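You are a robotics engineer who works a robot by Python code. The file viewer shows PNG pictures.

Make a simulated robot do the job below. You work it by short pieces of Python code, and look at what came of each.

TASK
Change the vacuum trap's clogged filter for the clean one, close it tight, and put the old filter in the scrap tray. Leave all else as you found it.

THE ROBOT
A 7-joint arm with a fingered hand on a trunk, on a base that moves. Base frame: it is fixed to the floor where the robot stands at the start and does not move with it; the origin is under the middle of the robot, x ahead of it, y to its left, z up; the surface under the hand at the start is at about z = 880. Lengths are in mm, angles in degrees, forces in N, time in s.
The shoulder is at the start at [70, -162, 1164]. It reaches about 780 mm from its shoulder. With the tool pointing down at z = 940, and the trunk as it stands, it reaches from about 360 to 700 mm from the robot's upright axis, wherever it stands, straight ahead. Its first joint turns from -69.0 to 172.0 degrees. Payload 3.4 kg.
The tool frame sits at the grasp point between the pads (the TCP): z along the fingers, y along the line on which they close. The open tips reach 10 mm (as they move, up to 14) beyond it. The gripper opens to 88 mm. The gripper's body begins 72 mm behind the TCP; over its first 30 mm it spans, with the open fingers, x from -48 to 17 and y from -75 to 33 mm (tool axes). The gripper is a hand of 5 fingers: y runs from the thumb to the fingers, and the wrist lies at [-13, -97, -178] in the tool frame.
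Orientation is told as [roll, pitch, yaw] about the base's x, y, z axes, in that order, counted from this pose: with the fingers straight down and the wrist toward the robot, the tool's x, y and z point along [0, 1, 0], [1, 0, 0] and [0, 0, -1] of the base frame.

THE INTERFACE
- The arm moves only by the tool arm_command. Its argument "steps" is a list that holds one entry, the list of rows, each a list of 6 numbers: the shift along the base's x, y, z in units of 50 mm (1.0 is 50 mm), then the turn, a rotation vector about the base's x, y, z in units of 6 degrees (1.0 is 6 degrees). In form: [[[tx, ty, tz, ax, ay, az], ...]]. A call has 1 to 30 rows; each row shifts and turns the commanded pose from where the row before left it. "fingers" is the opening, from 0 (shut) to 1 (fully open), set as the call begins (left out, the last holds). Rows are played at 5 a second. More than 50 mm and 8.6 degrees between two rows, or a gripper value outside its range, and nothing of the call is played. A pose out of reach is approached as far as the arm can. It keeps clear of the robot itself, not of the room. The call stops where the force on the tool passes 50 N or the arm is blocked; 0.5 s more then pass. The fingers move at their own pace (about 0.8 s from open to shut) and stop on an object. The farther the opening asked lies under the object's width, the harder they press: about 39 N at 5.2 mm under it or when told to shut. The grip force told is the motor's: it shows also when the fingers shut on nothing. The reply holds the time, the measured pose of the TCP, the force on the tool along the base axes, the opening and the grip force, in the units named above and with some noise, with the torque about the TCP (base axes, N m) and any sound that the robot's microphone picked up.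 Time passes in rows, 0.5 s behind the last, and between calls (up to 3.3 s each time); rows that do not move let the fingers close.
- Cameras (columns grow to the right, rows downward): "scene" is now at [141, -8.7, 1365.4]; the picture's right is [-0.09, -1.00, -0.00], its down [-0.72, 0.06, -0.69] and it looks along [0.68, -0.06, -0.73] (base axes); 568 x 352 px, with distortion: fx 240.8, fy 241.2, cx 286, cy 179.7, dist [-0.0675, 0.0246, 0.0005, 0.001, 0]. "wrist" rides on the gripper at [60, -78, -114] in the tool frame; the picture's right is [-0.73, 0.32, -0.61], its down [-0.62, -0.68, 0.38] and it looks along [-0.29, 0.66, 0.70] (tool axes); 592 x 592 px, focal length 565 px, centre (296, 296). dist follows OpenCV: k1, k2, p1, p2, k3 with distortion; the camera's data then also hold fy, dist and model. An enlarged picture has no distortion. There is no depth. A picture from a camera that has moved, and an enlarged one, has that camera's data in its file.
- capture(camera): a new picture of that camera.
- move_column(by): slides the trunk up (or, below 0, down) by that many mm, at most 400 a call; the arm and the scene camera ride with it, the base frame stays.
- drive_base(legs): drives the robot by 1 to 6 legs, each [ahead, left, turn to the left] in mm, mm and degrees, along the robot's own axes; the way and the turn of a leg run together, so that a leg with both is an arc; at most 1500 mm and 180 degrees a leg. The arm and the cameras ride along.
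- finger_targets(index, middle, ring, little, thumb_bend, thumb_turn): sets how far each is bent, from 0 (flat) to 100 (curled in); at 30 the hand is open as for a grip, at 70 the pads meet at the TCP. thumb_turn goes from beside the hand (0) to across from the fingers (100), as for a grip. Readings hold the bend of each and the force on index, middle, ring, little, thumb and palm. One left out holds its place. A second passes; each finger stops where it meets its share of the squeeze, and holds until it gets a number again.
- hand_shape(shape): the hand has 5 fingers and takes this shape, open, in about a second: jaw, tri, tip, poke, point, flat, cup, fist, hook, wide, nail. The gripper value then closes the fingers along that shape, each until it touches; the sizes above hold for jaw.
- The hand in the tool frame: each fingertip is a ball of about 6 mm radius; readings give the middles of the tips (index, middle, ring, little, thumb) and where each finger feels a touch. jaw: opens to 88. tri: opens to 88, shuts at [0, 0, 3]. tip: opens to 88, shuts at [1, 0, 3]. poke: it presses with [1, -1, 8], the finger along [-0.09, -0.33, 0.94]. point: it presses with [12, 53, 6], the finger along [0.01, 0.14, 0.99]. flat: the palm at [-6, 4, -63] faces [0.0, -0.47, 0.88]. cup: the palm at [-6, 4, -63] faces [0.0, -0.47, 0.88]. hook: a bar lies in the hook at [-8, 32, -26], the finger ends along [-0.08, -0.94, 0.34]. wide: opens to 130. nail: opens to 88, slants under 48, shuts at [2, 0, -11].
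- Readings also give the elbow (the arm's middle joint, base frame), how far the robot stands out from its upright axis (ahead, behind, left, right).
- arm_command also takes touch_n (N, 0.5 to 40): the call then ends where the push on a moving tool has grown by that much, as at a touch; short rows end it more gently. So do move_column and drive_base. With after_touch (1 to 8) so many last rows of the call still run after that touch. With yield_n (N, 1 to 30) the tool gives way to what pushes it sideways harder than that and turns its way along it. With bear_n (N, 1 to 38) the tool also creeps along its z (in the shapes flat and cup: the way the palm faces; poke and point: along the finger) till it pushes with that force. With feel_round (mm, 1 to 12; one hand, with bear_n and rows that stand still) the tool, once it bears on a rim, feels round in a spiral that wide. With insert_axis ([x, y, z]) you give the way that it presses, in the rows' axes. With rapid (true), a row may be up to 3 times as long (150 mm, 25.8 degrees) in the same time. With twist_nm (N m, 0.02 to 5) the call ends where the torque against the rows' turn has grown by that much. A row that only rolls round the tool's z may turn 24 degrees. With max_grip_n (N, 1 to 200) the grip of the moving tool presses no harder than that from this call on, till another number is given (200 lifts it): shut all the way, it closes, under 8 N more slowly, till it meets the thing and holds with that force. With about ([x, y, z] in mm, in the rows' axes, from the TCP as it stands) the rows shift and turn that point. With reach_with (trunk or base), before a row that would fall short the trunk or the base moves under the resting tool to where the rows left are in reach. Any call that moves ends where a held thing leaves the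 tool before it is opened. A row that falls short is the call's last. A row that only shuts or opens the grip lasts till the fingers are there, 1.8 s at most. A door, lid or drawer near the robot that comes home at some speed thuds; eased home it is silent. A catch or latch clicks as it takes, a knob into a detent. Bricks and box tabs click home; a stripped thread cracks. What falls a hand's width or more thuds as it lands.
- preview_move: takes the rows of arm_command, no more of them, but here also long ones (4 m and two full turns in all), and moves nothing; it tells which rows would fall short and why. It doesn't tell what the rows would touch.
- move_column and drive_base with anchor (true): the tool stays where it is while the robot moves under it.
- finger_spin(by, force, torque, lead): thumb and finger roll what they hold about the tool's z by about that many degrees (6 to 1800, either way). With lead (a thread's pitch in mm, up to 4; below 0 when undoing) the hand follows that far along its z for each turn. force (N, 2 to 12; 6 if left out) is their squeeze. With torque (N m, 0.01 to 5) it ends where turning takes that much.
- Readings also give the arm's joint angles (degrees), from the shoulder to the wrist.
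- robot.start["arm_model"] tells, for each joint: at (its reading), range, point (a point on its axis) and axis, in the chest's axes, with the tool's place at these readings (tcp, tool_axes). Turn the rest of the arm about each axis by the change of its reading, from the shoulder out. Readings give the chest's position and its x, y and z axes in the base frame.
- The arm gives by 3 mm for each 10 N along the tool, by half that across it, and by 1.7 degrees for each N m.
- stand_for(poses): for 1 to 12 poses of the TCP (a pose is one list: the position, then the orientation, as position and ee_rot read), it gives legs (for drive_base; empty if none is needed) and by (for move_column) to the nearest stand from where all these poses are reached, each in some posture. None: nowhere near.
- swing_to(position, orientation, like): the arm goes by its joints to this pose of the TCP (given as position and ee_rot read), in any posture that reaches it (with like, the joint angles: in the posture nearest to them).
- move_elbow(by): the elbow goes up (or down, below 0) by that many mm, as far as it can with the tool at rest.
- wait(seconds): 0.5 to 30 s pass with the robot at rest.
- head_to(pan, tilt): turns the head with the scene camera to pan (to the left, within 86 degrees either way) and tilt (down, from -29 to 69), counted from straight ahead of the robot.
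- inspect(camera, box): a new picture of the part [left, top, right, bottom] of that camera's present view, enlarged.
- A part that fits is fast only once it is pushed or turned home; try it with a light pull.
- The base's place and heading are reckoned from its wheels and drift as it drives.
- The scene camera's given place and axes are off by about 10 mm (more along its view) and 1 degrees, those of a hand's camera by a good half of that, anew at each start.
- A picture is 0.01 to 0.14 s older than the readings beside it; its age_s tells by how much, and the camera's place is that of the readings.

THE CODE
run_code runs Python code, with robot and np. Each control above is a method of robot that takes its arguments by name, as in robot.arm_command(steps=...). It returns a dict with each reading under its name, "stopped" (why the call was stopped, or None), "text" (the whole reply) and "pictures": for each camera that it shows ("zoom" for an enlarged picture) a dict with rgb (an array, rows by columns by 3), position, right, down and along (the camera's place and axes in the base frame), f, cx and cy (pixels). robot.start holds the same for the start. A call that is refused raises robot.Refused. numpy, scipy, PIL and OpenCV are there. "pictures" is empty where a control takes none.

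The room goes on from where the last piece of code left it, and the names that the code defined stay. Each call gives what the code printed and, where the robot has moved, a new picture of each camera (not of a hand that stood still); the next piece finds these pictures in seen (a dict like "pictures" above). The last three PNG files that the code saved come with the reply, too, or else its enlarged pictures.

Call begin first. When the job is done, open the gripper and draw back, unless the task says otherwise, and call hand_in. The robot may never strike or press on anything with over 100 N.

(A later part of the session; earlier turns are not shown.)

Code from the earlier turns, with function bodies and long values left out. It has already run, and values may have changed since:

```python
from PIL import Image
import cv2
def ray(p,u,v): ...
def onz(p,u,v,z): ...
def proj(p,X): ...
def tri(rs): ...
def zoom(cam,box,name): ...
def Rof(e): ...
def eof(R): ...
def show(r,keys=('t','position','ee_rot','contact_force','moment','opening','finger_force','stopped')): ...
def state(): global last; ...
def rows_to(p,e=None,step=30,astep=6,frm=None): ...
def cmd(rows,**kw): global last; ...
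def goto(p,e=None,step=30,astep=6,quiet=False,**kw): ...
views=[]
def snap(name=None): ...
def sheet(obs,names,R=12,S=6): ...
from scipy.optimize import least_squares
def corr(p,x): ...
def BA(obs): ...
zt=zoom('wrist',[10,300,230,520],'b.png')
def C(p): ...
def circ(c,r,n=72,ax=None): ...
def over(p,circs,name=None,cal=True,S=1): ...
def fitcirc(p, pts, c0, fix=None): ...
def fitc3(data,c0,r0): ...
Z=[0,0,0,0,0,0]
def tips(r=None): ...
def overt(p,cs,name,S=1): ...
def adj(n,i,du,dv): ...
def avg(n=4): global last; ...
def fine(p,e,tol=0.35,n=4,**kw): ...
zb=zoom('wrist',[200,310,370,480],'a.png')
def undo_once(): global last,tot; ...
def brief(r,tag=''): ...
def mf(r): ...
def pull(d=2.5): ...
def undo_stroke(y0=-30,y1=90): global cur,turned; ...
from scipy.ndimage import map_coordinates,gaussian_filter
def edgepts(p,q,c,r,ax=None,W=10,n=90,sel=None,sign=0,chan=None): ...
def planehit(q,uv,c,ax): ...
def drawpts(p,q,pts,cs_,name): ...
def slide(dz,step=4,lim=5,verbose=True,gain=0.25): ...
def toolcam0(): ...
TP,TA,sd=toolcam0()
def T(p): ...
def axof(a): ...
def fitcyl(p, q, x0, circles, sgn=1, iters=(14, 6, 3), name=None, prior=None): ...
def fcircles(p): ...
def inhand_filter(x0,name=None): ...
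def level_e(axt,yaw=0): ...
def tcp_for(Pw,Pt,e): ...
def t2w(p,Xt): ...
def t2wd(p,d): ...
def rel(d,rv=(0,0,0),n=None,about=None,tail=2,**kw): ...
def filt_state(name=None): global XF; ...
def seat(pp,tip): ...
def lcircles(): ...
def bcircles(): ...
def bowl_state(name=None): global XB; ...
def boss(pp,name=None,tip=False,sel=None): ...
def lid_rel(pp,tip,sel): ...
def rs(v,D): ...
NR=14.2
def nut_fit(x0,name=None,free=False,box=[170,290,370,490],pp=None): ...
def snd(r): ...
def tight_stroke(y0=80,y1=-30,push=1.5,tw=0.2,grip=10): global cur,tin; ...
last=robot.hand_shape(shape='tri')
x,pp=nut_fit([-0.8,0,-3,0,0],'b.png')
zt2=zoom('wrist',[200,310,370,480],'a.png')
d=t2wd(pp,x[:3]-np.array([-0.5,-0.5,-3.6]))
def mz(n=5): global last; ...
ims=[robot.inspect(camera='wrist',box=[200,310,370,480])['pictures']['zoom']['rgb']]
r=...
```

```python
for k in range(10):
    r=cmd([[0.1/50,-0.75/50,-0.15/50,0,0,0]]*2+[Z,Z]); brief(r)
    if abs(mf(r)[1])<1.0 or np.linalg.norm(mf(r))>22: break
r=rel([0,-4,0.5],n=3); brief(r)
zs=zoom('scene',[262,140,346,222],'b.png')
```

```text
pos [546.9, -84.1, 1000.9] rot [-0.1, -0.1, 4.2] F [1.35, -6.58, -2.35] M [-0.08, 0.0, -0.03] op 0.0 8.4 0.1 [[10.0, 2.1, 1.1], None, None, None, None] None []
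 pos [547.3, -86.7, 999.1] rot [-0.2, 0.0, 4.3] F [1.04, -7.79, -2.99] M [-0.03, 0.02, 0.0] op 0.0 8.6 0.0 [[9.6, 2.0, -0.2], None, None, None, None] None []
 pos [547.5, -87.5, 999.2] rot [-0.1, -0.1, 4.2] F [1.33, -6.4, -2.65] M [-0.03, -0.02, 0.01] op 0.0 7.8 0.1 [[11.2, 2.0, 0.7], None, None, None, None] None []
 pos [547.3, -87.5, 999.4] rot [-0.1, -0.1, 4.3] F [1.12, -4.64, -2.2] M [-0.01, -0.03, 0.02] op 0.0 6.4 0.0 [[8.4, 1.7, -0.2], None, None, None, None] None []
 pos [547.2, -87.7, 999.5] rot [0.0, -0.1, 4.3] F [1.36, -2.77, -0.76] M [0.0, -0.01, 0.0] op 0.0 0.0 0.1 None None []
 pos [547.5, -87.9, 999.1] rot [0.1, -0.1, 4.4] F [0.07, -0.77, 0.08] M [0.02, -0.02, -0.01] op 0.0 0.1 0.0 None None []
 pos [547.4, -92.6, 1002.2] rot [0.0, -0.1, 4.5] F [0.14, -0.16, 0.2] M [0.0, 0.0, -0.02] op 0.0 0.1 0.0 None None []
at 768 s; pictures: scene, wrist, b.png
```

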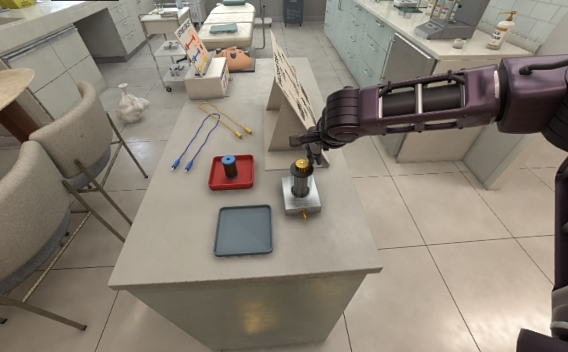

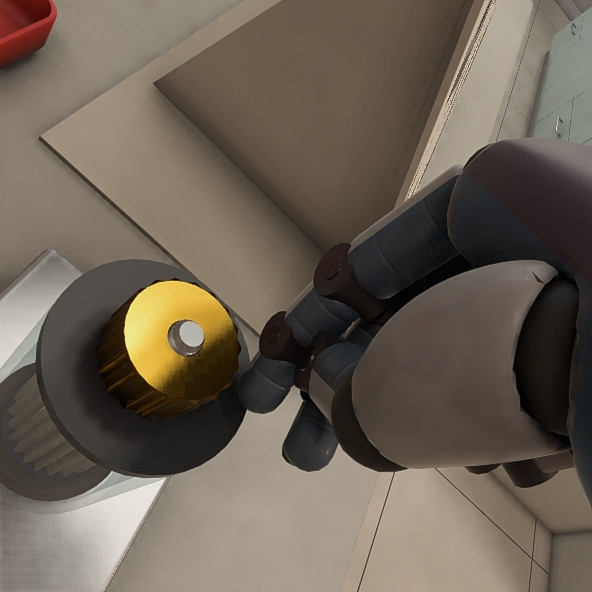

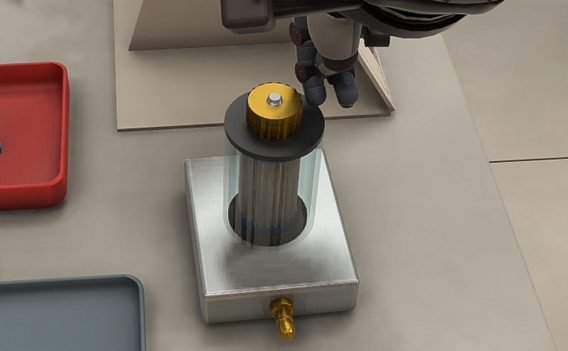

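```python
rel([0,-3,6]); rel([0,0,40])
cmd([Z]*3,fingers=0.9,max_grip_n=10)
last=robot.hand_shape(shape='tip'); cmd([Z]*2,fingers=0.5)
goto([540.3,-63.5,1045],[0,0,20]); goto([540.3,-63.5,1030],[0,0,20]); state()
p=snap(); Image.fromarray(np.hstack([views[13]['rgb'],p['rgb']])).save('a.png')
def protr(pp,c0,h0=3.5,name=None,W=(5,3,2),sel=None):
    q=C(pp); x=np.array([*c0,h0],float)
    for w in W:
        A=edgepts(pp,q,x[:3],NR,W=w,sel=sel,n=180); B=edgepts(pp,q,x[:3]+[0,0,x[3]],2.78,W=w,n=90)
        def res(x):
            return np.r_[[np.linalg.norm(onz(q,u,v,x[2])[:2]-x[:2])-NR for u,v in A],[np.linalg.norm(onz(q,u,v,x[2]+x[3])[:2]-x[:2])-2.78 for u,v in B]]
        s=least_squares(res,x,loss='cauchy',f_scale=0.06);x=s.x
    if name: drawpts(pp,q,np.vstack([A,B]),[(x[:3],NR),(x[:3]+[0,0,x[3]],2.78)],name)
    return x,np.median(abs(s.fun))
def start_from(pp,tipuv,h=3.5):
    c=onz(C(pp),*tipuv,1006.5); return [c[0],c[1],1006.5-h]
print('start (side zoom)',protr(zt,start_from(zt,(531,255)),name='b.png'))
print('after -90',protr(zb,start_from(zb,(331,304)),sel=lambda u:u[1]<500))
print('before tri',protr(zt2,start_from(zt2,(339,271)),name='c.png'))
```

```text
{'t': 775.5, 'position': [542.0, -64.4, 1044.8], 'ee_rot': [0.0, 0.1, 20.1], 'contact_force': [0.1, 0.5, 0.4], 'moment': [0.01, 0.0, -0.02], 'opening': 43.4, 'finger_force': 0.0, 'stopped': None}
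{'t': 776.2, 'position': [537.7, -62.7, 1031.6], 'ee_rot': [0.1, 0.0, 19.9], 'contact_force': [-0.2, -0.2, 0.3], 'moment': [0.02, -0.02, -0.01], 'opening': 43.4, 'finger_force': 0.0, 'stopped': None}
start (side zoom) (array([ 540.62,  -64.98, 1003.92,    3.14]), np.float64(0.07685910412038943))
after -90 (array([ 540.42,  -64.25, 1003.7 ,    3.01]), np.float64(0.032953457689996135))
before tri (array([ 540.99,  -63.89, 1004.61,    3.3 ]), np.float64(0.0322537962932099))
at 777 s; pictures: scene, wrist, a.png, b.png, c.png
```

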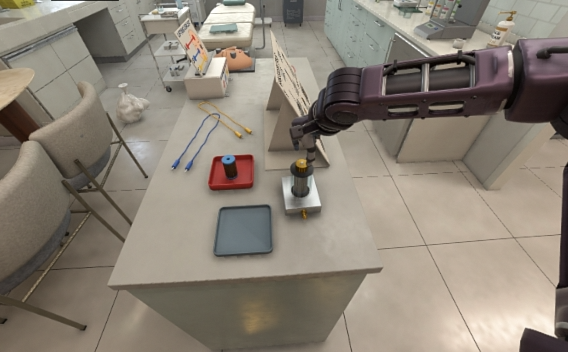

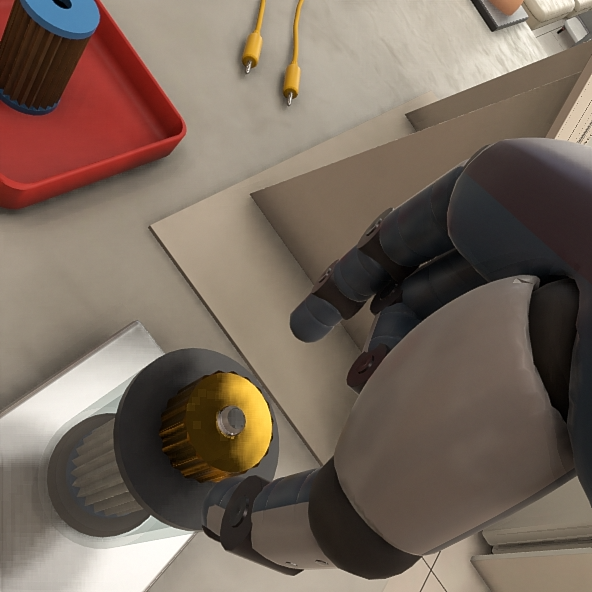

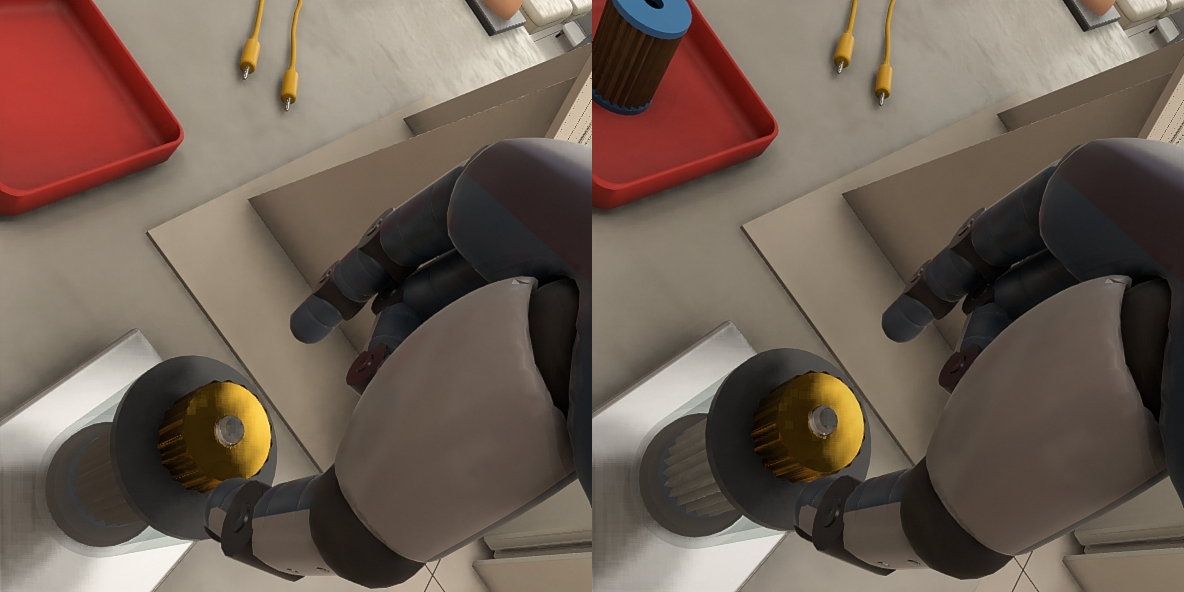

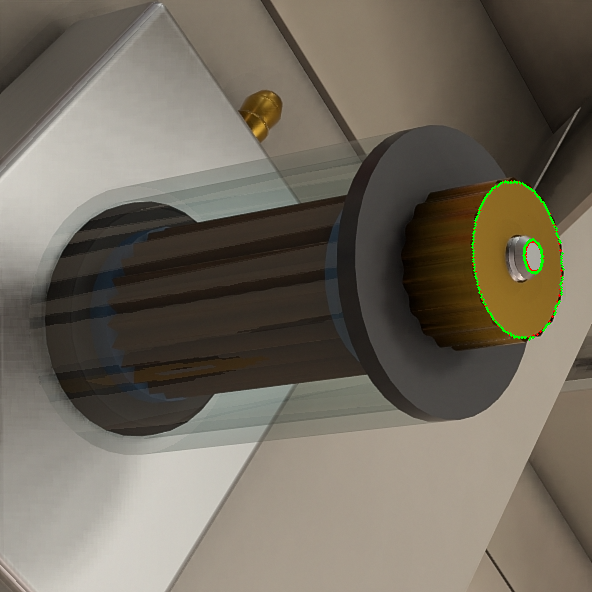

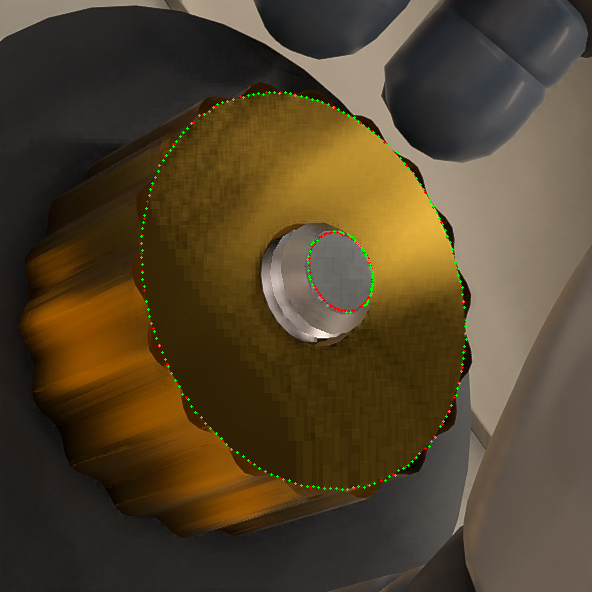

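```python
goto([540.3,-63.8,1012],[0,0,20],step=8)
r=goto([540.3,-63.8,1000.8],[0,0,20],step=4,touch_n=3); state()
def nutc():
    pp=robot.inspect(camera='wrist',box=[170,290,370,490])['pictures']['zoom']
    x,e,n=fitcyl(pp,T(pp),[-0.8,0,-3.3,0,0],[(0,NR,lambda u:u[1]<420)],prior=lambda x:x[3:]*300,iters=(24,12,6,3))
    print('nut in tool',x[:3],round(e,3),n); return x,pp
for k in range(3):
    x,pp=nutc(); d=t2wd(pp,x[:3]-np.array([-0.9,0,-3.3]))
    if np.linalg.norm(d[:2])<0.5 and abs(d[2])<1: break
    rel(d*0.8,n=1)
r=cmd([Z]*4,fingers=27/88,max_grip_n=28); brief(r); print(r['finger_force'],r['fingertips'][0],r['fingertips'][4])
r=cmd([Z]*3,fingers=24/88,max_grip_n=28); brief(r); print(r['finger_force'],r['fingertips'][0],r['fingertips'][4])
x,pp=nutc(); Image.fromarray(pp['rgb']).save('a.png')
```

```text
{'t': 777.7, 'position': [541.3, -62.7, 1011.4], 'ee_rot': [-0.1, -0.3, 20.0], 'contact_force': [0.4, -0.8, 0.3], 'moment': [0.0, -0.02, -0.02], 'opening': 43.4, 'finger_force': 0.0, 'stopped': None}
{'t': 778.9, 'position': [540.6, -65.0, 1001.5], 'ee_rot': [-0.2, 0.2, 20.0], 'contact_force': [0.5, -0.6, 0.6], 'moment': [-0.01, 0.01, -0.04], 'opening': 43.4, 'finger_force': 0.1, 'stopped': None}
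nut in tool [ 2.84 -1.74 -6.23] 0.089 [64]
nut in tool [ 0.07  0.61 -3.44] 0.063 [75]
nut in tool [-1.02 -0.11 -2.77] 0.066 [71]
 pos [538.6, -61.7, 1003.0] rot [-0.2, 0.3, 20.2] F [0.71, 1.42, 0.07] M [0.02, 0.01, 0.04] op 26.6 3.7 1.7 [[-0.9, 15.9, 3.0], None, None, None, [-0.8, -13.6, 2.1]] None []
1.8 [0.2, 20.1, 2.9] [-0.4, -18.0, 2.2]
 pos [537.9, -60.0, 1003.5] rot [-0.2, 0.3, 20.3] F [0.34, 3.16, 0.36] M [0.01, 0.0, 0.06] op 23.2 6.7 3.5 [[0.0, 15.1, 3.2], None, None, None, [-0.9, -12.7, 2.6]] None []
2.2 [0.7, 18.0, 2.6] [0.4, -18.3, 1.8]
nut in tool [-3.45  0.36 -0.94] 0.045 [68]
at 784 s; pictures: scene, wrist, a.png
```

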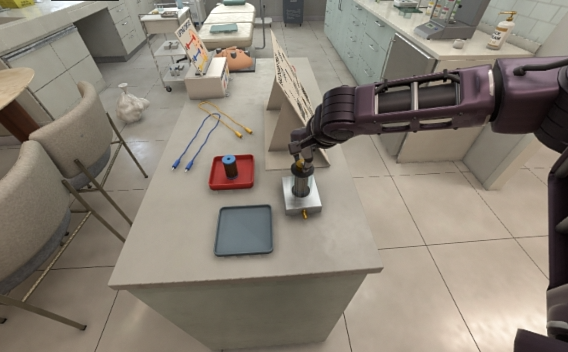

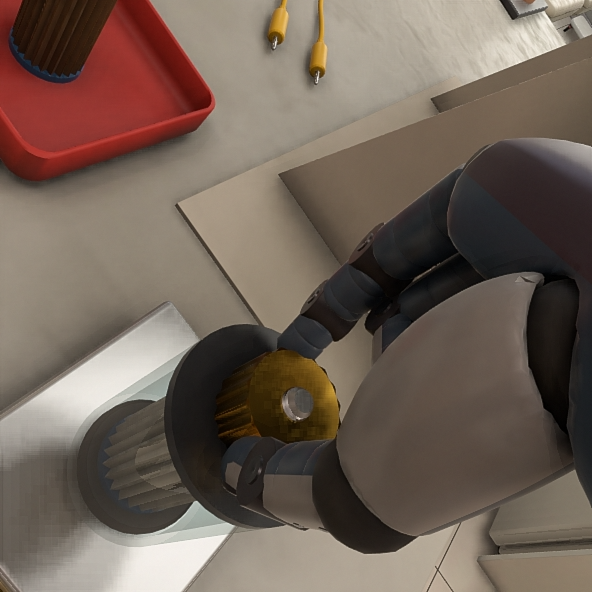

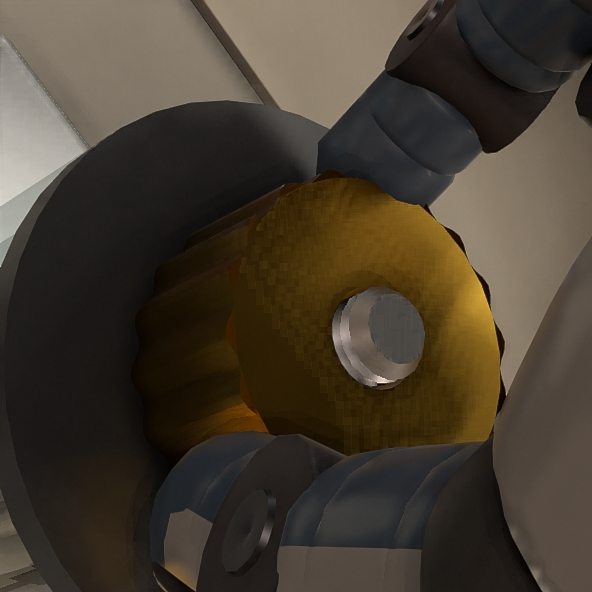

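```python
def nutc2(name=None):
    pp=robot.inspect(camera='wrist',box=[140,290,370,520])['pictures']['zoom']
    cir=[(0,NR,lambda u:u[1]<360),(-3.3,2.78,None),(15.3,27.3,lambda u:(u[1]<200 and 150<u[0]<330))]
    x,e,n=fitcyl(pp,T(pp),[-0.8,0,-3.3,0,0],cir[:1],prior=lambda x:np.r_[x[3:]*300,(x[2]+3.3)*3],iters=(24,12,6))
    x,e,n=fitcyl(pp,T(pp),x,cir[:2],prior=lambda x:x[3:]*300,iters=(5,3,2),name=name)
    print('nut in tool',x[:3],round(e,3),n); return x,pp
def toolF(r): return Rof(r['ee_rot']).T@mf(r)
cmd([Z]*3,fingers=0.45)
x,pp=nutc2()
rel(t2wd(pp,[-1.2,0,1.0]),n=1)
x,pp=nutc2()
r=cmd([Z]*5,fingers=0.2,max_grip_n=7); brief(r); print(toolF(r))
x,pp=nutc2('a.png')
```

```text
nut in tool [-1.91 -1.18 -2.64] 0.06 [56, 78]
nut in tool [-0.52  0.64 -3.65] 0.079 [59, 77]
 pos [539.3, -62.4, 1000.3] rot [-0.2, 0.3, 20.0] F [0.87, 0.58, -0.02] M [-0.02, -0.03, -0.01] op 25.5 4.1 3.0 [[0.1, 17.3, 3.5], None, None, None, [0.4, -12.7, 1.6]] None []
[0.25 1.02 0.01]
nut in tool [-0.09  0.33 -3.34] 0.06 [65, 73]
at 789 s; pictures: scene, wrist, a.png
```

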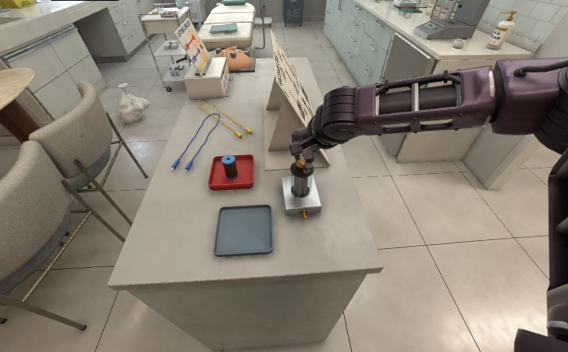

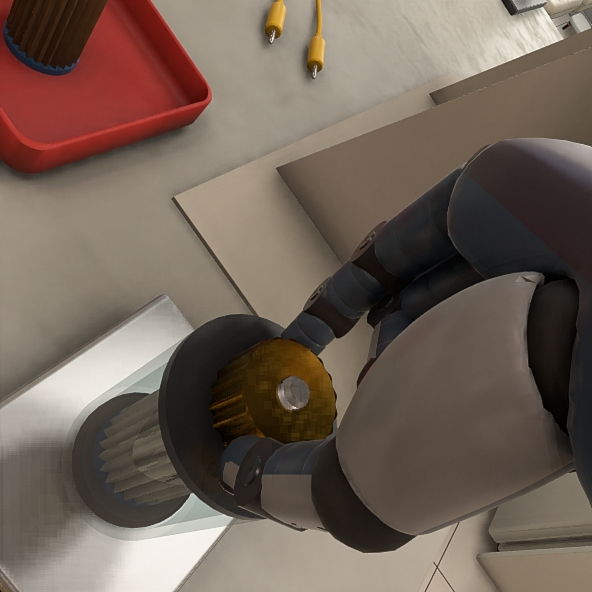

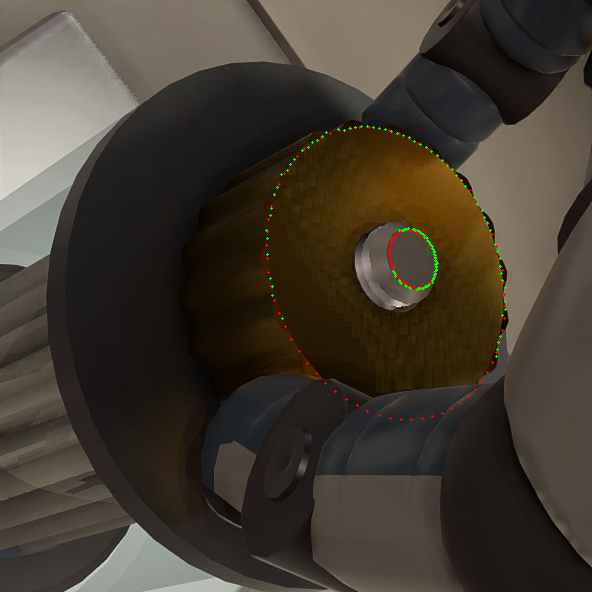

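```python
def knurl(pp,x):
    # world-frame phase of the ridges, sampled just outside the nut's top face on the far side
    q=T(pp); im=gaussian_filter(pp['rgb'].astype(float),(0.7,0.7,0)); th=np.radians(np.arange(0,360,1.))
    U=np.array([proj(q,x[:3]+14.45*np.array([np.cos(t),np.sin(t),0])) for t in th])
    wa=np.array([np.degrees(np.arctan2(*t2wd(pp,[np.cos(t),np.sin(t),0])[1::-1])) for t in th])
    V=map_coordinates(im[:,:,2],[U[:,1],U[:,0]],order=1)
    return np.degrees(th),wa,V,U
K0=(pp,x)
r=cmd([Z]*3,fingers=0,max_grip_n=18); brief(r); print(toolF(r))
turned_=0
log=[]
if abs(toolF(r)[0])<2:
    for k in range(8):
        r=cmd([[0,0,0,0,0,-3/6],Z,Z]); turned_+=3
        f=toolF(r); print(turned_,r['ee_rot'][2],r['position'],'Mz',r['moment'][2],f,r['finger forces'][0],r['finger forces'][4],r['fingertips'][0],r['fingertips'][4],snd(r),r['stopped'])
        if abs(f[0])>3.5 or r['moment'][2]>0.26 or r['stopped']: break
r=cmd([Z]*3,fingers=0.48); brief(r)
rel([0,0,0],[0,0,turned_],n=2)
x,pp=nutc2(); K1=(pp,x)
Image.fromarray(np.hstack([K0[0]['rgb'],pp['rgb']])).save('a.png')
```

```text
pos [538.4, -64.4, 1000.0] rot [-0.2, 0.4, 20.0] F [0.9, 1.16, 0.2] M [-0.03, -0.02, -0.04] op 26.6 14.1 14.2 [[10.9, 12.3, 2.6], None, None, None, [-3.5, -11.9, 2.1]] None []
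[ 0.78  1.24 -0.21]
3 17.6 [538.5, -59.0, 1000.9] Mz 0.14 [6.05 1.93 0.08] 17.9 14.3 [1.3, 17.6, 3.3] [5.3, -15.7, 2.4] [] None
 pos [538.6, -60.5, 1000.6] rot [0.0, 0.2, 17.6] F [-0.11, 0.98, -0.34] M [-0.01, 0.01, -0.04] op 43.1 0.1 0.0 None None []
nut in tool [ 0.26  1.39 -3.46] 0.047 [77, 74]
at 794 s; pictures: scene, wrist, a.png
```

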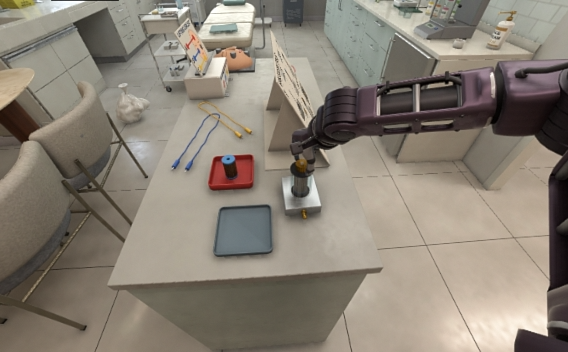

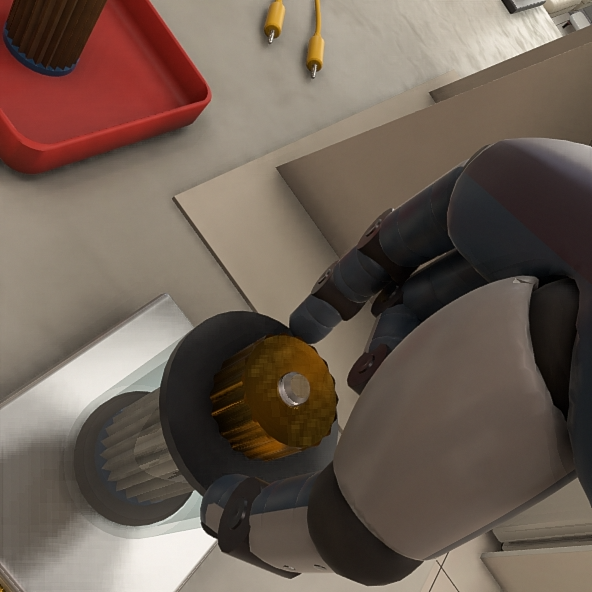

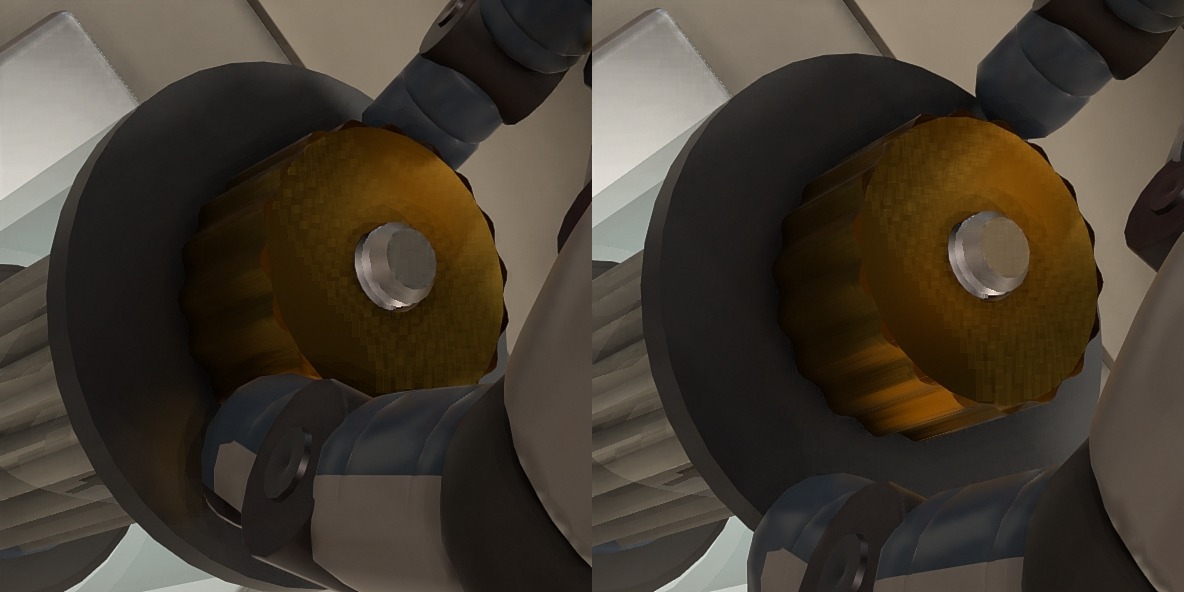

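```python
def nutpic():
    return robot.inspect(camera='wrist',box=[215,310,365,460])['pictures']['zoom']
def nutfull(pp,x0=(-0.5,0.5,-3.4),name=None):
    q=T(pp); x=np.array([*x0,0,0],float)
    thumb=proj(q,np.array(x0)+[0,-11,0])[1]
    x,e,n=fitcyl(pp,q,x,[(0,NR,lambda u:u[1]<thumb)],prior=lambda x:np.r_[x[3:]*300,(x[2]-x0[2])*3],iters=(30,14,6))
    c=t2w(pp,x[:3])
    xw,e=protr(pp,c,3.3,name=name,W=(8,4,2.5),sel=lambda u:u[1]<thumb)
    return xw,e
def polar(pp,xw,r0=13,r1=16):
    q=C(pp); th=np.radians(np.arange(0,360,0.5)); rr=np.arange(r0,r1,0.04)
    P=np.stack([xw[0]+rr[:,None]*np.cos(th),xw[1]+rr[:,None]*np.sin(th),np.full((len(rr),len(th)),xw[2])],-1)-q['position']
    dz=P@q['along'];U=q['cx']+q['f']*(P@q['right'])/dz;V=q['cy']+q['f']*(P@q['down'])/dz
    return cv2.remap(pp['rgb'],U.astype('f4'),V.astype('f4'),cv2.INTER_LINEAR)
pA=nutpic(); xA,e=nutfull(pA,name='b.png'); print(xA,e)
rowsP=[]
for nm,p_ in [('after-90',zb),('before tri',zt2),('K0',K0[0]),('K1',K1[0]),('now',pA)]:
    xw,e=nutfull(p_,x0=(-0.5,0,-3.3)); print(nm,xw,e); rowsP.append(polar(p_,xw))
Image.fromarray(cv2.resize(np.vstack(rowsP),None,fx=1.7,fy=1.5)).save('a.png')
```

```text
[ 540.8   -61.66 1004.07    3.34] 0.03349458423977891
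after-90 [ 540.09  -64.15 1004.09    2.99] 0.046838620211325344
before tri [ 540.9   -63.89 1004.71    3.29] 0.03740694361188268
K0 [ 539.97  -62.94 1004.01    3.38] 0.0504504031438362
K1 [ 540.73  -61.61 1004.16    3.33] 0.04687755368946256
now [ 540.8   -61.66 1004.07    3.34] 0.03633549775438483
at 794 s; pictures: b.png, a.png
```

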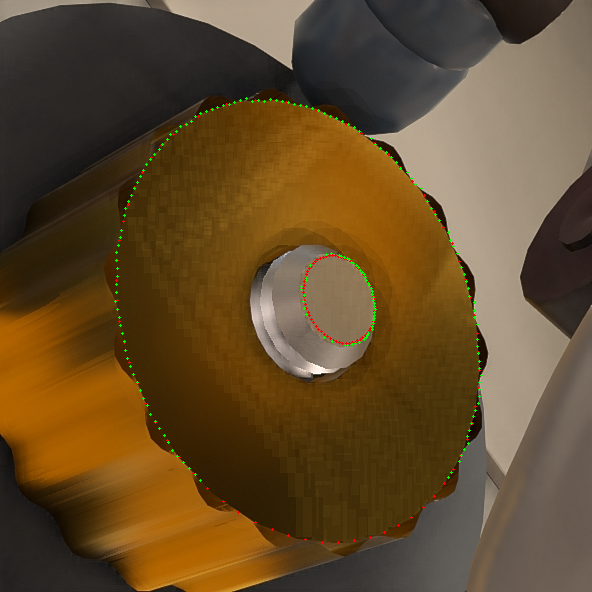

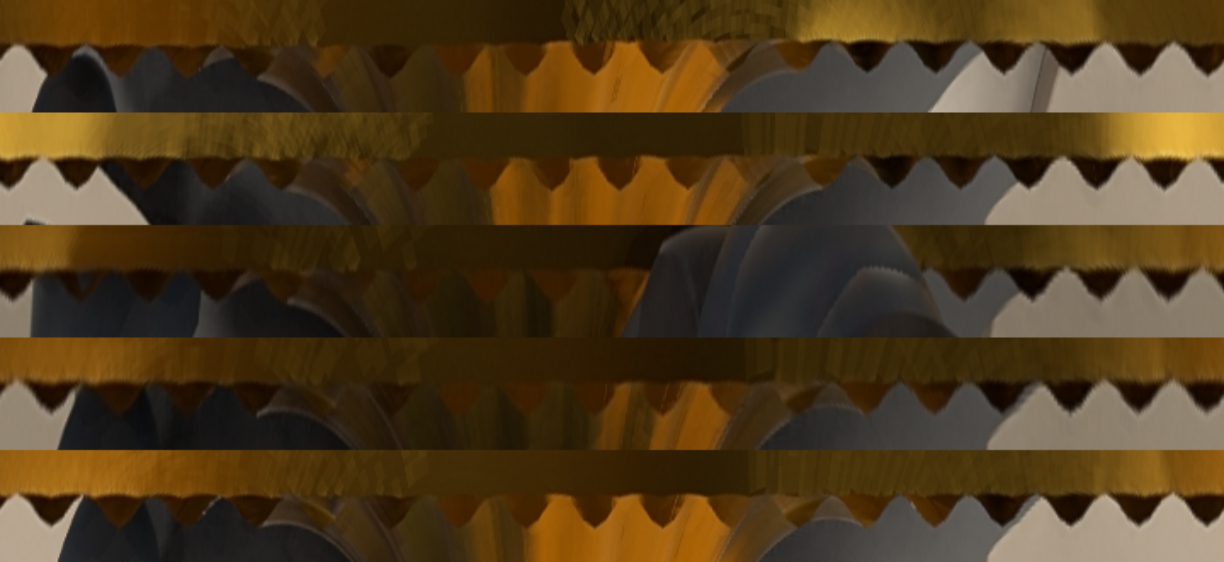

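```python
def phase(pp=None,x0=(-0.5,0.5,-3.4)):
    pp=pp or nutpic(); xw,e=nutfull(pp,x0=x0)
    Pm=polar(pp,xw,14.35,14.85)[:,:,2].astype(float).mean(0)
    yaw=last['ee_rot'][2]; th=np.arange(0,360,0.5)
    m=((th-(285+yaw))%360)<40
    z=np.sum((Pm[m]-Pm[m].mean())*-np.exp(1j*np.radians(th[m])*18))
    xt=TP+TA@np.array([C(pp)[k]@(xw[:3]-C(pp)['position']) for k in ('right','down','along')])
    return round(np.degrees(np.angle(z))/18%20,1),round(xw[3],2),xt,round(abs(z))
for nm,p_ in [('before tri',zt2),('K0',K0[0]),('K1',K1[0]),('now',pA)]: print(nm,phase(p_))
def centre(tg=(-0.3,0.0,-3.4)):
    for k in range(3):
        x,pp=nutc2(); d=x[:3]-np.array(tg)
        if abs(d[0])<0.5 and abs(d[1])<1 and abs(d[2])<1: return x
        rel(t2wd(pp,d*0.7),n=1)
    return x
def test_stroke(grip=10,step=4,n=6,fmax=4,mmax=0.3):
    centre(); print('phase open',phase())
    r=cmd([Z]*4,fingers=0,max_grip_n=6); 
    r=cmd([Z]*2,fingers=0,max_grip_n=grip); print('grip',toolF(r),r['moment'][2],r['fingertips'][0],r['fingertips'][4],phase())
    t=0
    if abs(toolF(r)[0])<2.5:
        for k in range(n):
            r=cmd([[0,0,0,0,0,-step/6],Z,Z]); t+=step; f=toolF(r)
            print(t,r['ee_rot'][2],'Mz',r['moment'][2],f,r['finger forces'][0],r['finger forces'][4],r['fingertips'][0],r['fingertips'][4],snd(r),r['stopped'])
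            if abs(f[0])>fmax or r['moment'][2]>mmax or r['stopped']: break
            print('   ',phase())
    r=cmd([Z]*3,fingers=0.48)
    if t: rel([0,0,0],[0,0,t],n=max(2,t//6))
    print('phase after',phase())
test_stroke()
```

```text
before tri (np.float64(2.3), np.float64(3.3), array([ 1.02,  0.17, -3.72]), 2920)
K0 (np.float64(3.4), np.float64(3.36), array([-0.49,  0.97, -2.5 ]), 2267)
K1 (np.float64(14.6), np.float64(3.34), array([-0.08,  2.  , -2.68]), 2494)
now (np.float64(14.6), np.float64(3.34), array([-0.14,  2.04, -2.61]), 3269)
nut in tool [ 0.3   1.3  -3.56] 0.047 [76, 76]
nut in tool [-0.24 -0.08 -2.61] 0.054 [75, 87]
phase open (np.float64(15.0), np.float64(3.26), array([-0.52,  0.3 , -2.1 ]), 2654)
grip [ 0.52 -0.11 -0.28] 0.07 [-0.4, 19.2, 3.0] [-0.8, -17.6, 1.5] (np.float64(14.9), np.float64(3.35), array([-0.84,  0.64, -2.14]), 2627)
4 16.1 Mz 0.09 [ 1.51 -0.2  -0.13] 10.4 9.6 [-0.4, 19.2, 3.0] [-0.8, -17.6, 1.5] [] None
    (np.float64(14.8), np.float64(3.38), array([-1.42,  0.36, -2.1 ]), 3167)
8 12.3 Mz 0.1 [ 2.11 -0.32 -0.  ] 11.1 9.1 [-0.4, 19.2, 3.0] [-1.4, -18.5, 1.4] [] None
    (np.float64(15.2), np.float64(3.36), array([-1.74,  0.29, -2.01]), 2677)
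12 8.0 Mz 0.08 [1.63 1.01 0.07] 10.0 8.9 [0.7, 19.5, 3.7] [-1.4, -18.5, 1.4] [] None
    (np.float64(14.1), np.float64(3.37), array([-0.38,  0.55, -1.92]), 2790)
16 4.0 Mz 0.11 [ 0.08  0.73 -0.34] 9.5 9.0 [0.7, 19.5, 3.7] [-1.4, -18.5, 1.4] [] None
    (np.float64(14.9), np.float64(3.38), array([-0.29,  0.65, -2.06]), 2713)
20 0.4 Mz 0.11 [-0.14  2.19 -0.45] 11.0 8.6 [0.7, 19.5, 3.7] [-2.1, -17.1, 1.5] [] None
    (np.float64(14.7), np.float64(3.37), array([-0.63,  1.  , -2.16]), 3057)
24 -3.7 Mz 0.12 [ 0.07  1.   -0.25] 10.0 9.4 [0.7, 19.5, 3.7] [0.0, -17.0, 2.3] [] None
    (np.float64(14.5), np.float64(3.38), array([-0.26,  0.58, -2.03]), 3494)
phase after (np.float64(14.8), np.float64(3.23), array([-1.87,  0.45, -2.  ]), 2528)
at 805 s; pictures: scene, wrist, 698_zoom.png, 700_zoom.png, 703_zoom.png
```

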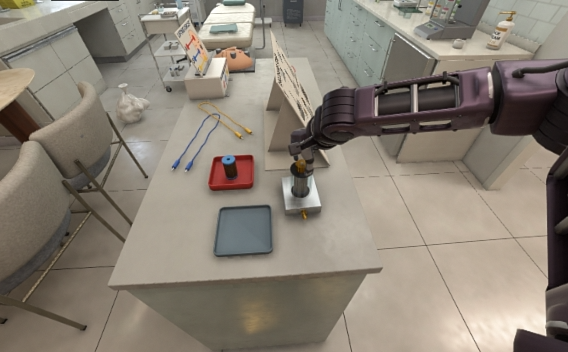

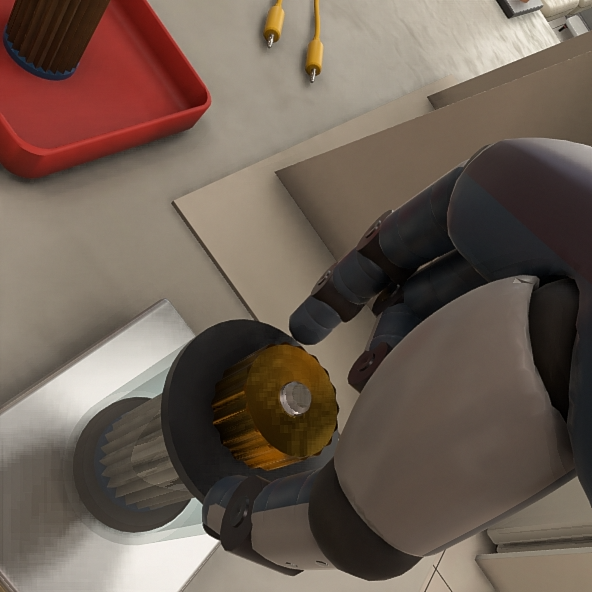

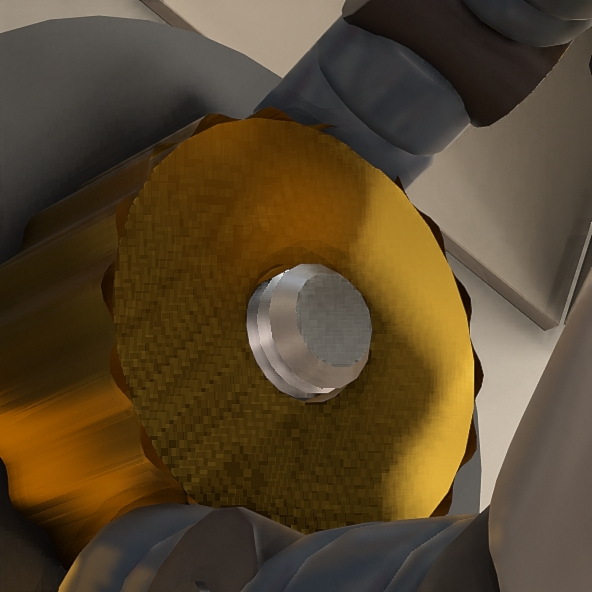

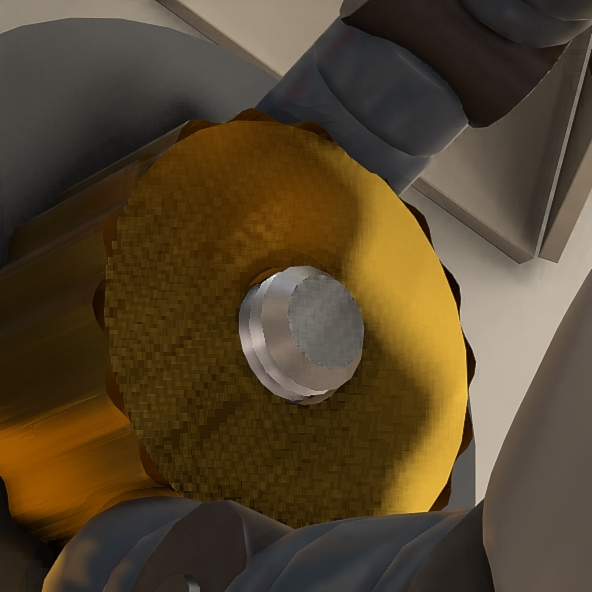

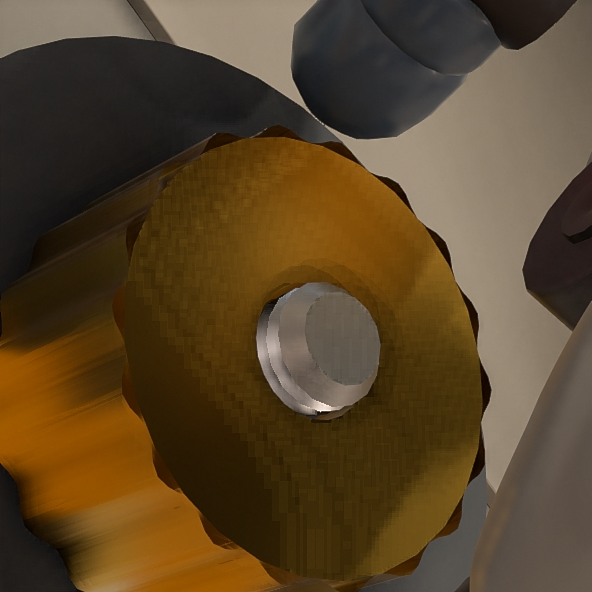

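```python
test_stroke(grip=14,step=4,n=6,fmax=4.5)
Image.fromarray(nutpic()['rgb']).save('a.png')
```

```text
nut in tool [-1.66  0.16 -2.35] 0.065 [62, 84]
nut in tool [-0.21 -0.17 -3.88] 0.074 [56, 79]
phase open (np.float64(14.6), np.float64(3.3), array([-1.07,  1.07, -2.32]), 3103)
grip [ 0.36  2.66 -0.12] 0.02 [-0.5, 18.1, 4.8] [0.2, -17.4, 1.9] (np.float64(14.5), np.float64(3.39), array([-1.36,  0.35, -2.32]), 2710)
4 16.1 Mz 0.09 [ 3.21  2.02 -0.25] 14.3 11.6 [-0.5, 18.1, 4.8] [0.2, -17.4, 1.9] [] None
    (np.float64(14.5), np.float64(3.38), array([-1.5 ,  0.05, -2.33]), 2883)
8 12.5 Mz 0.07 [3.58 1.42 0.21] 15.2 11.9 [-0.5, 18.1, 4.8] [-0.8, -18.6, 2.5] [] None
    (np.float64(14.6), np.float64(3.38), array([-2.06,  0.09, -2.2 ]), 2385)
12 8.3 Mz 0.18 [ 4.09  1.81 -0.26] 16.3 11.3 [0.6, 18.1, 4.2] [-0.8, -18.6, 2.5] [] None
    (np.float64(13.6), np.float64(3.39), array([-1.94, -0.21, -2.43]), 2486)
16 4.5 Mz 0.17 [ 4.3   1.5  -0.91] 16.3 11.7 [1.1, 17.1, 4.5] [-0.8, -18.6, 2.5] [] None
    (np.float64(12.5), np.float64(3.39), array([-2.46, -0.53, -2.92]), 2755)
20 0.3 Mz 0.21 [ 4.7   3.61 -0.24] 17.9 11.6 [1.3, 18.5, 4.3] [-0.8, -18.6, 2.5] [] None
phase after (np.float64(10.3), np.float64(3.29), array([-0.23,  0.49, -2.91]), 2598)
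at 816 s; pictures: scene, wrist, a.png
```

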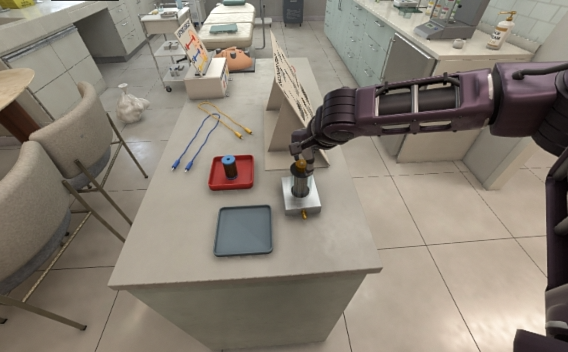

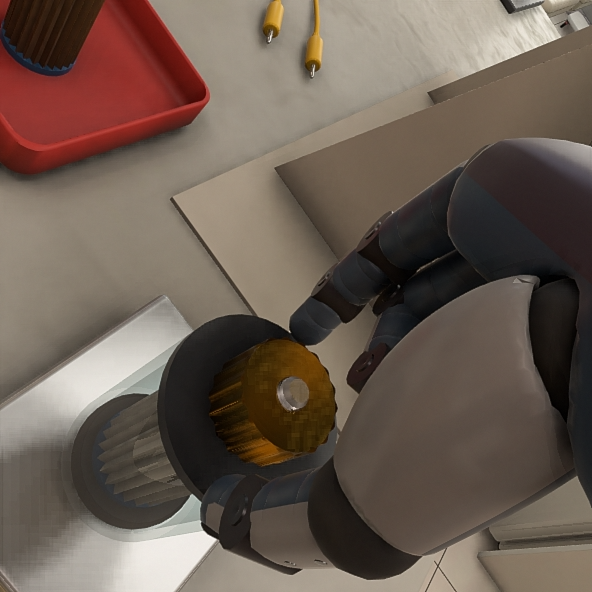

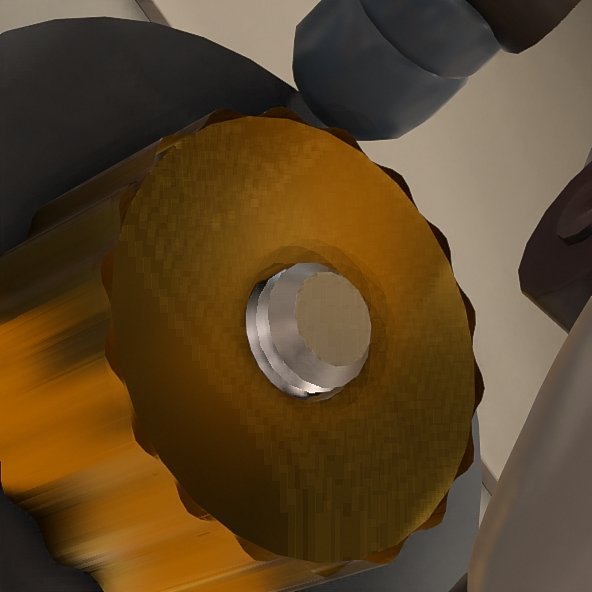

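```python
def test_stroke2(grip,tg,step=4,n=8,fmax=5,mmax=0.28):
    centre(tg); print('phase open',phase())
    r=cmd([Z]*4,fingers=0,max_grip_n=6)
    r=cmd([Z]*1,fingers=0,max_grip_n=12)
    r=cmd([[0,0,0,0,0,-4/6],Z],fingers=0,max_grip_n=grip); t=4
    print('grip',toolF(r),r['moment'][2],r['fingertips'][0],r['fingertips'][4],r['finger forces'])
    if abs(toolF(r)[0])<fmax:
        for k in range(n):
            r=cmd([[0,0,0,0,0,-step/6],Z,Z]); t+=step; f=toolF(r)
            print(t,r['ee_rot'][2],'Mz',r['moment'][2],f,r['finger forces'][0],r['finger forces'][4],r['fingertips'][0],r['fingertips'][4],snd(r),r['stopped'])
            if abs(f[0])>fmax or r['moment'][2]>mmax or r['stopped']: break
            print('   ',phase())
    r=cmd([Z]*3,fingers=0.48)
    rel([0,0,0],[0,0,t],n=max(2,t//6))
    print('phase after',phase())
test_stroke2(17,(0.7,0.3,-3.6))
Image.fromarray(nutpic()['rgb']).save('a.png')
```

```text
nut in tool [ 0.51 -0.57 -4.28] 0.068 [54, 74]
phase open (np.float64(10.2), np.float64(3.29), array([-0.29,  0.59, -2.8 ]), 2930)
grip [-0.19  2.44  0.3 ] 0.08 [1.9, 18.3, 4.1] [-0.4, -18.5, 2.3] [17.8, 0.0, 0.1, 0.1, 15.4, 0.0]
8 12.4 Mz 0.13 [0.21 1.58 0.03] 17.8 15.9 [1.2, 16.3, 3.8] [-2.3, -17.6, 1.6] [] None
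    (np.float64(9.4), np.float64(3.39), array([-0.87, -0.31, -2.89]), 2651)
12 8.1 Mz 0.05 [4.85 3.29 0.07] 11.0 2.9 [0.9, 10.0, 2.0] [9.8, 1.3, -3.9] [] None
    (np.float64(18.4), np.float64(3.56), array([ 0.91,  1.43, -3.86]), 506)
16 4.1 Mz 0.06 [ 8.29 10.2  -2.03] 18.2 0.0 [1.0, 5.2, 1.5] [6.5, 2.9, -2.0] [] None
phase after (np.float64(1.8), np.float64(3.36), array([-0.86, -0.75, -2.03]), 2654)
at 825 s; pictures: scene, wrist, a.png
```

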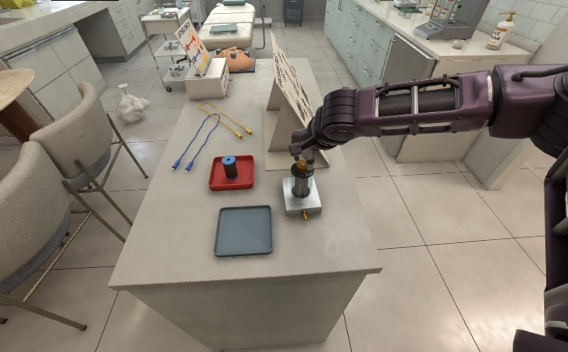

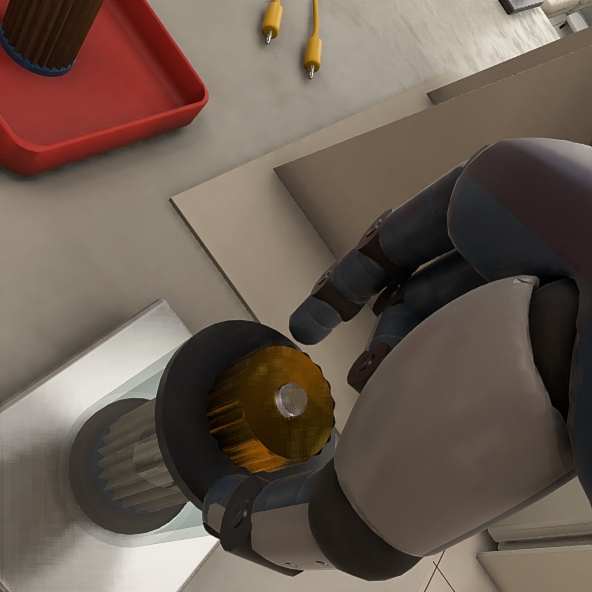

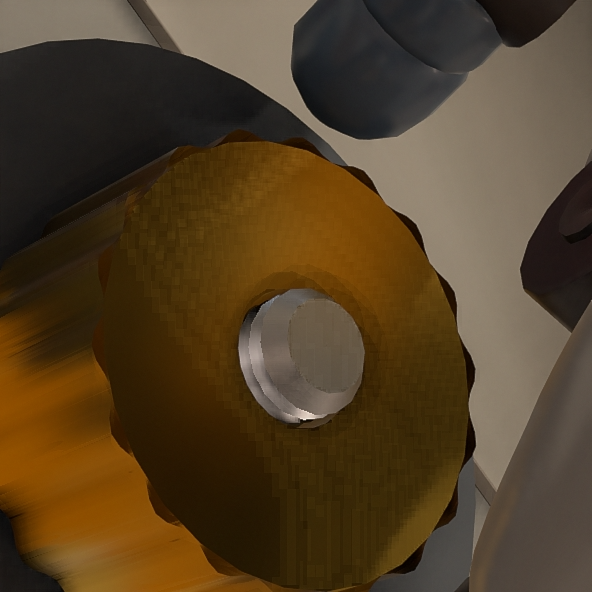

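```python
def test_stroke3(grip=13.5,step=4,n=7,fmax=4.5):
    centre(); print('phase open',phase())
    r=cmd([Z]*4,fingers=0,max_grip_n=6)
    r=cmd([Z]*2,fingers=0,max_grip_n=grip); print('grip',toolF(r),r['moment'][2],r['fingertips'][0],r['fingertips'][4])
    t=0
    bad=lambda r: np.linalg.norm(toolF(r)[:2])>6 or abs(toolF(r)[0])>fmax or abs(r['fingertips'][4][0])>3 or abs(r['fingertips'][0][0])>3 or r['stopped']
    if not bad(r):
        for k in range(n):
            r=cmd([[0,0,0,0,0,-step/6],Z,Z]); t+=step; f=toolF(r)
            print(t,r['ee_rot'][2],'Mz',r['moment'][2],f,r['finger forces'][0],r['finger forces'][4],r['fingertips'][0],r['fingertips'][4],snd(r),r['stopped'])
            if bad(r): break
            print('   ',phase())
    r=cmd([Z]*3,fingers=0.48)
    if t: rel([0,0,0],[0,0,t],n=max(2,t//6))
    print('phase after',phase())
test_stroke3()
Image.fromarray(nutpic()['rgb']).save('a.png')
```

```text
nut in tool [-0.28 -1.63 -3.22] 0.082 [60, 81]
nut in tool [ 0.21  0.47 -2.97] 0.078 [73, 86]
nut in tool [-0.49 -0.41 -3.23] 0.063 [73, 77]
phase open (np.float64(1.7), np.float64(3.35), array([-0.76, -0.04, -2.69]), 2765)
grip [0.69 1.36 0.02] 0.02 [0.8, 18.3, 3.9] [0.4, -18.1, 1.1]
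4 16.1 Mz -0.01 [-0.88  1.66  0.09] 13.4 11.4 [2.1, 18.1, 3.9] [0.4, -18.1, 1.1] [] None
    (np.float64(1.9), np.float64(3.42), array([-0.27,  0.1 , -2.4 ]), 3161)
8 12.1 Mz 0.02 [-0.85  1.71 -0.05] 12.9 12.2 [2.1, 18.1, 3.9] [-0.8, -17.6, 2.2] [] None
    (np.float64(2.0), np.float64(3.4), array([-0.76,  0.06, -2.62]), 3057)
12 8.7 Mz 0.2 [ 0.38  0.78 -1.06] 14.9 14.2 [0.0, 18.5, 3.0] [-1.8, -17.8, 1.9] [] None
    (np.float64(1.2), np.float64(3.42), array([-1.37, -0.11, -2.7 ]), 2484)
16 4.3 Mz 0.28 [0.58 1.06 0.18] 15.2 14.9 [0.5, 17.3, 2.4] [-1.8, -17.8, 1.9] [] None
    (np.float64(1.2), np.float64(3.43), array([-0.8 , -0.97, -3.09]), 3354)
20 0.3 Mz 0.31 [-0.38  1.11 -1.09] 15.6 15.3 [-0.1, 17.9, 3.2] [-1.8, -17.8, 1.9] [] None
    (np.float64(17.7), np.float64(3.39), array([-1.13, -0.21, -2.9 ]), 3292)
24 -3.9 Mz -0.02 [6.99 5.15 0.19] 11.2 11.1 [0.0, 15.2, 2.8] [11.0, -7.0, -1.1] [] None
phase after (np.float64(17.0), np.float64(3.32), array([-1.17,  0.5 , -3.05]), 2884)
at 838 s; pictures: scene, wrist, a.png
```

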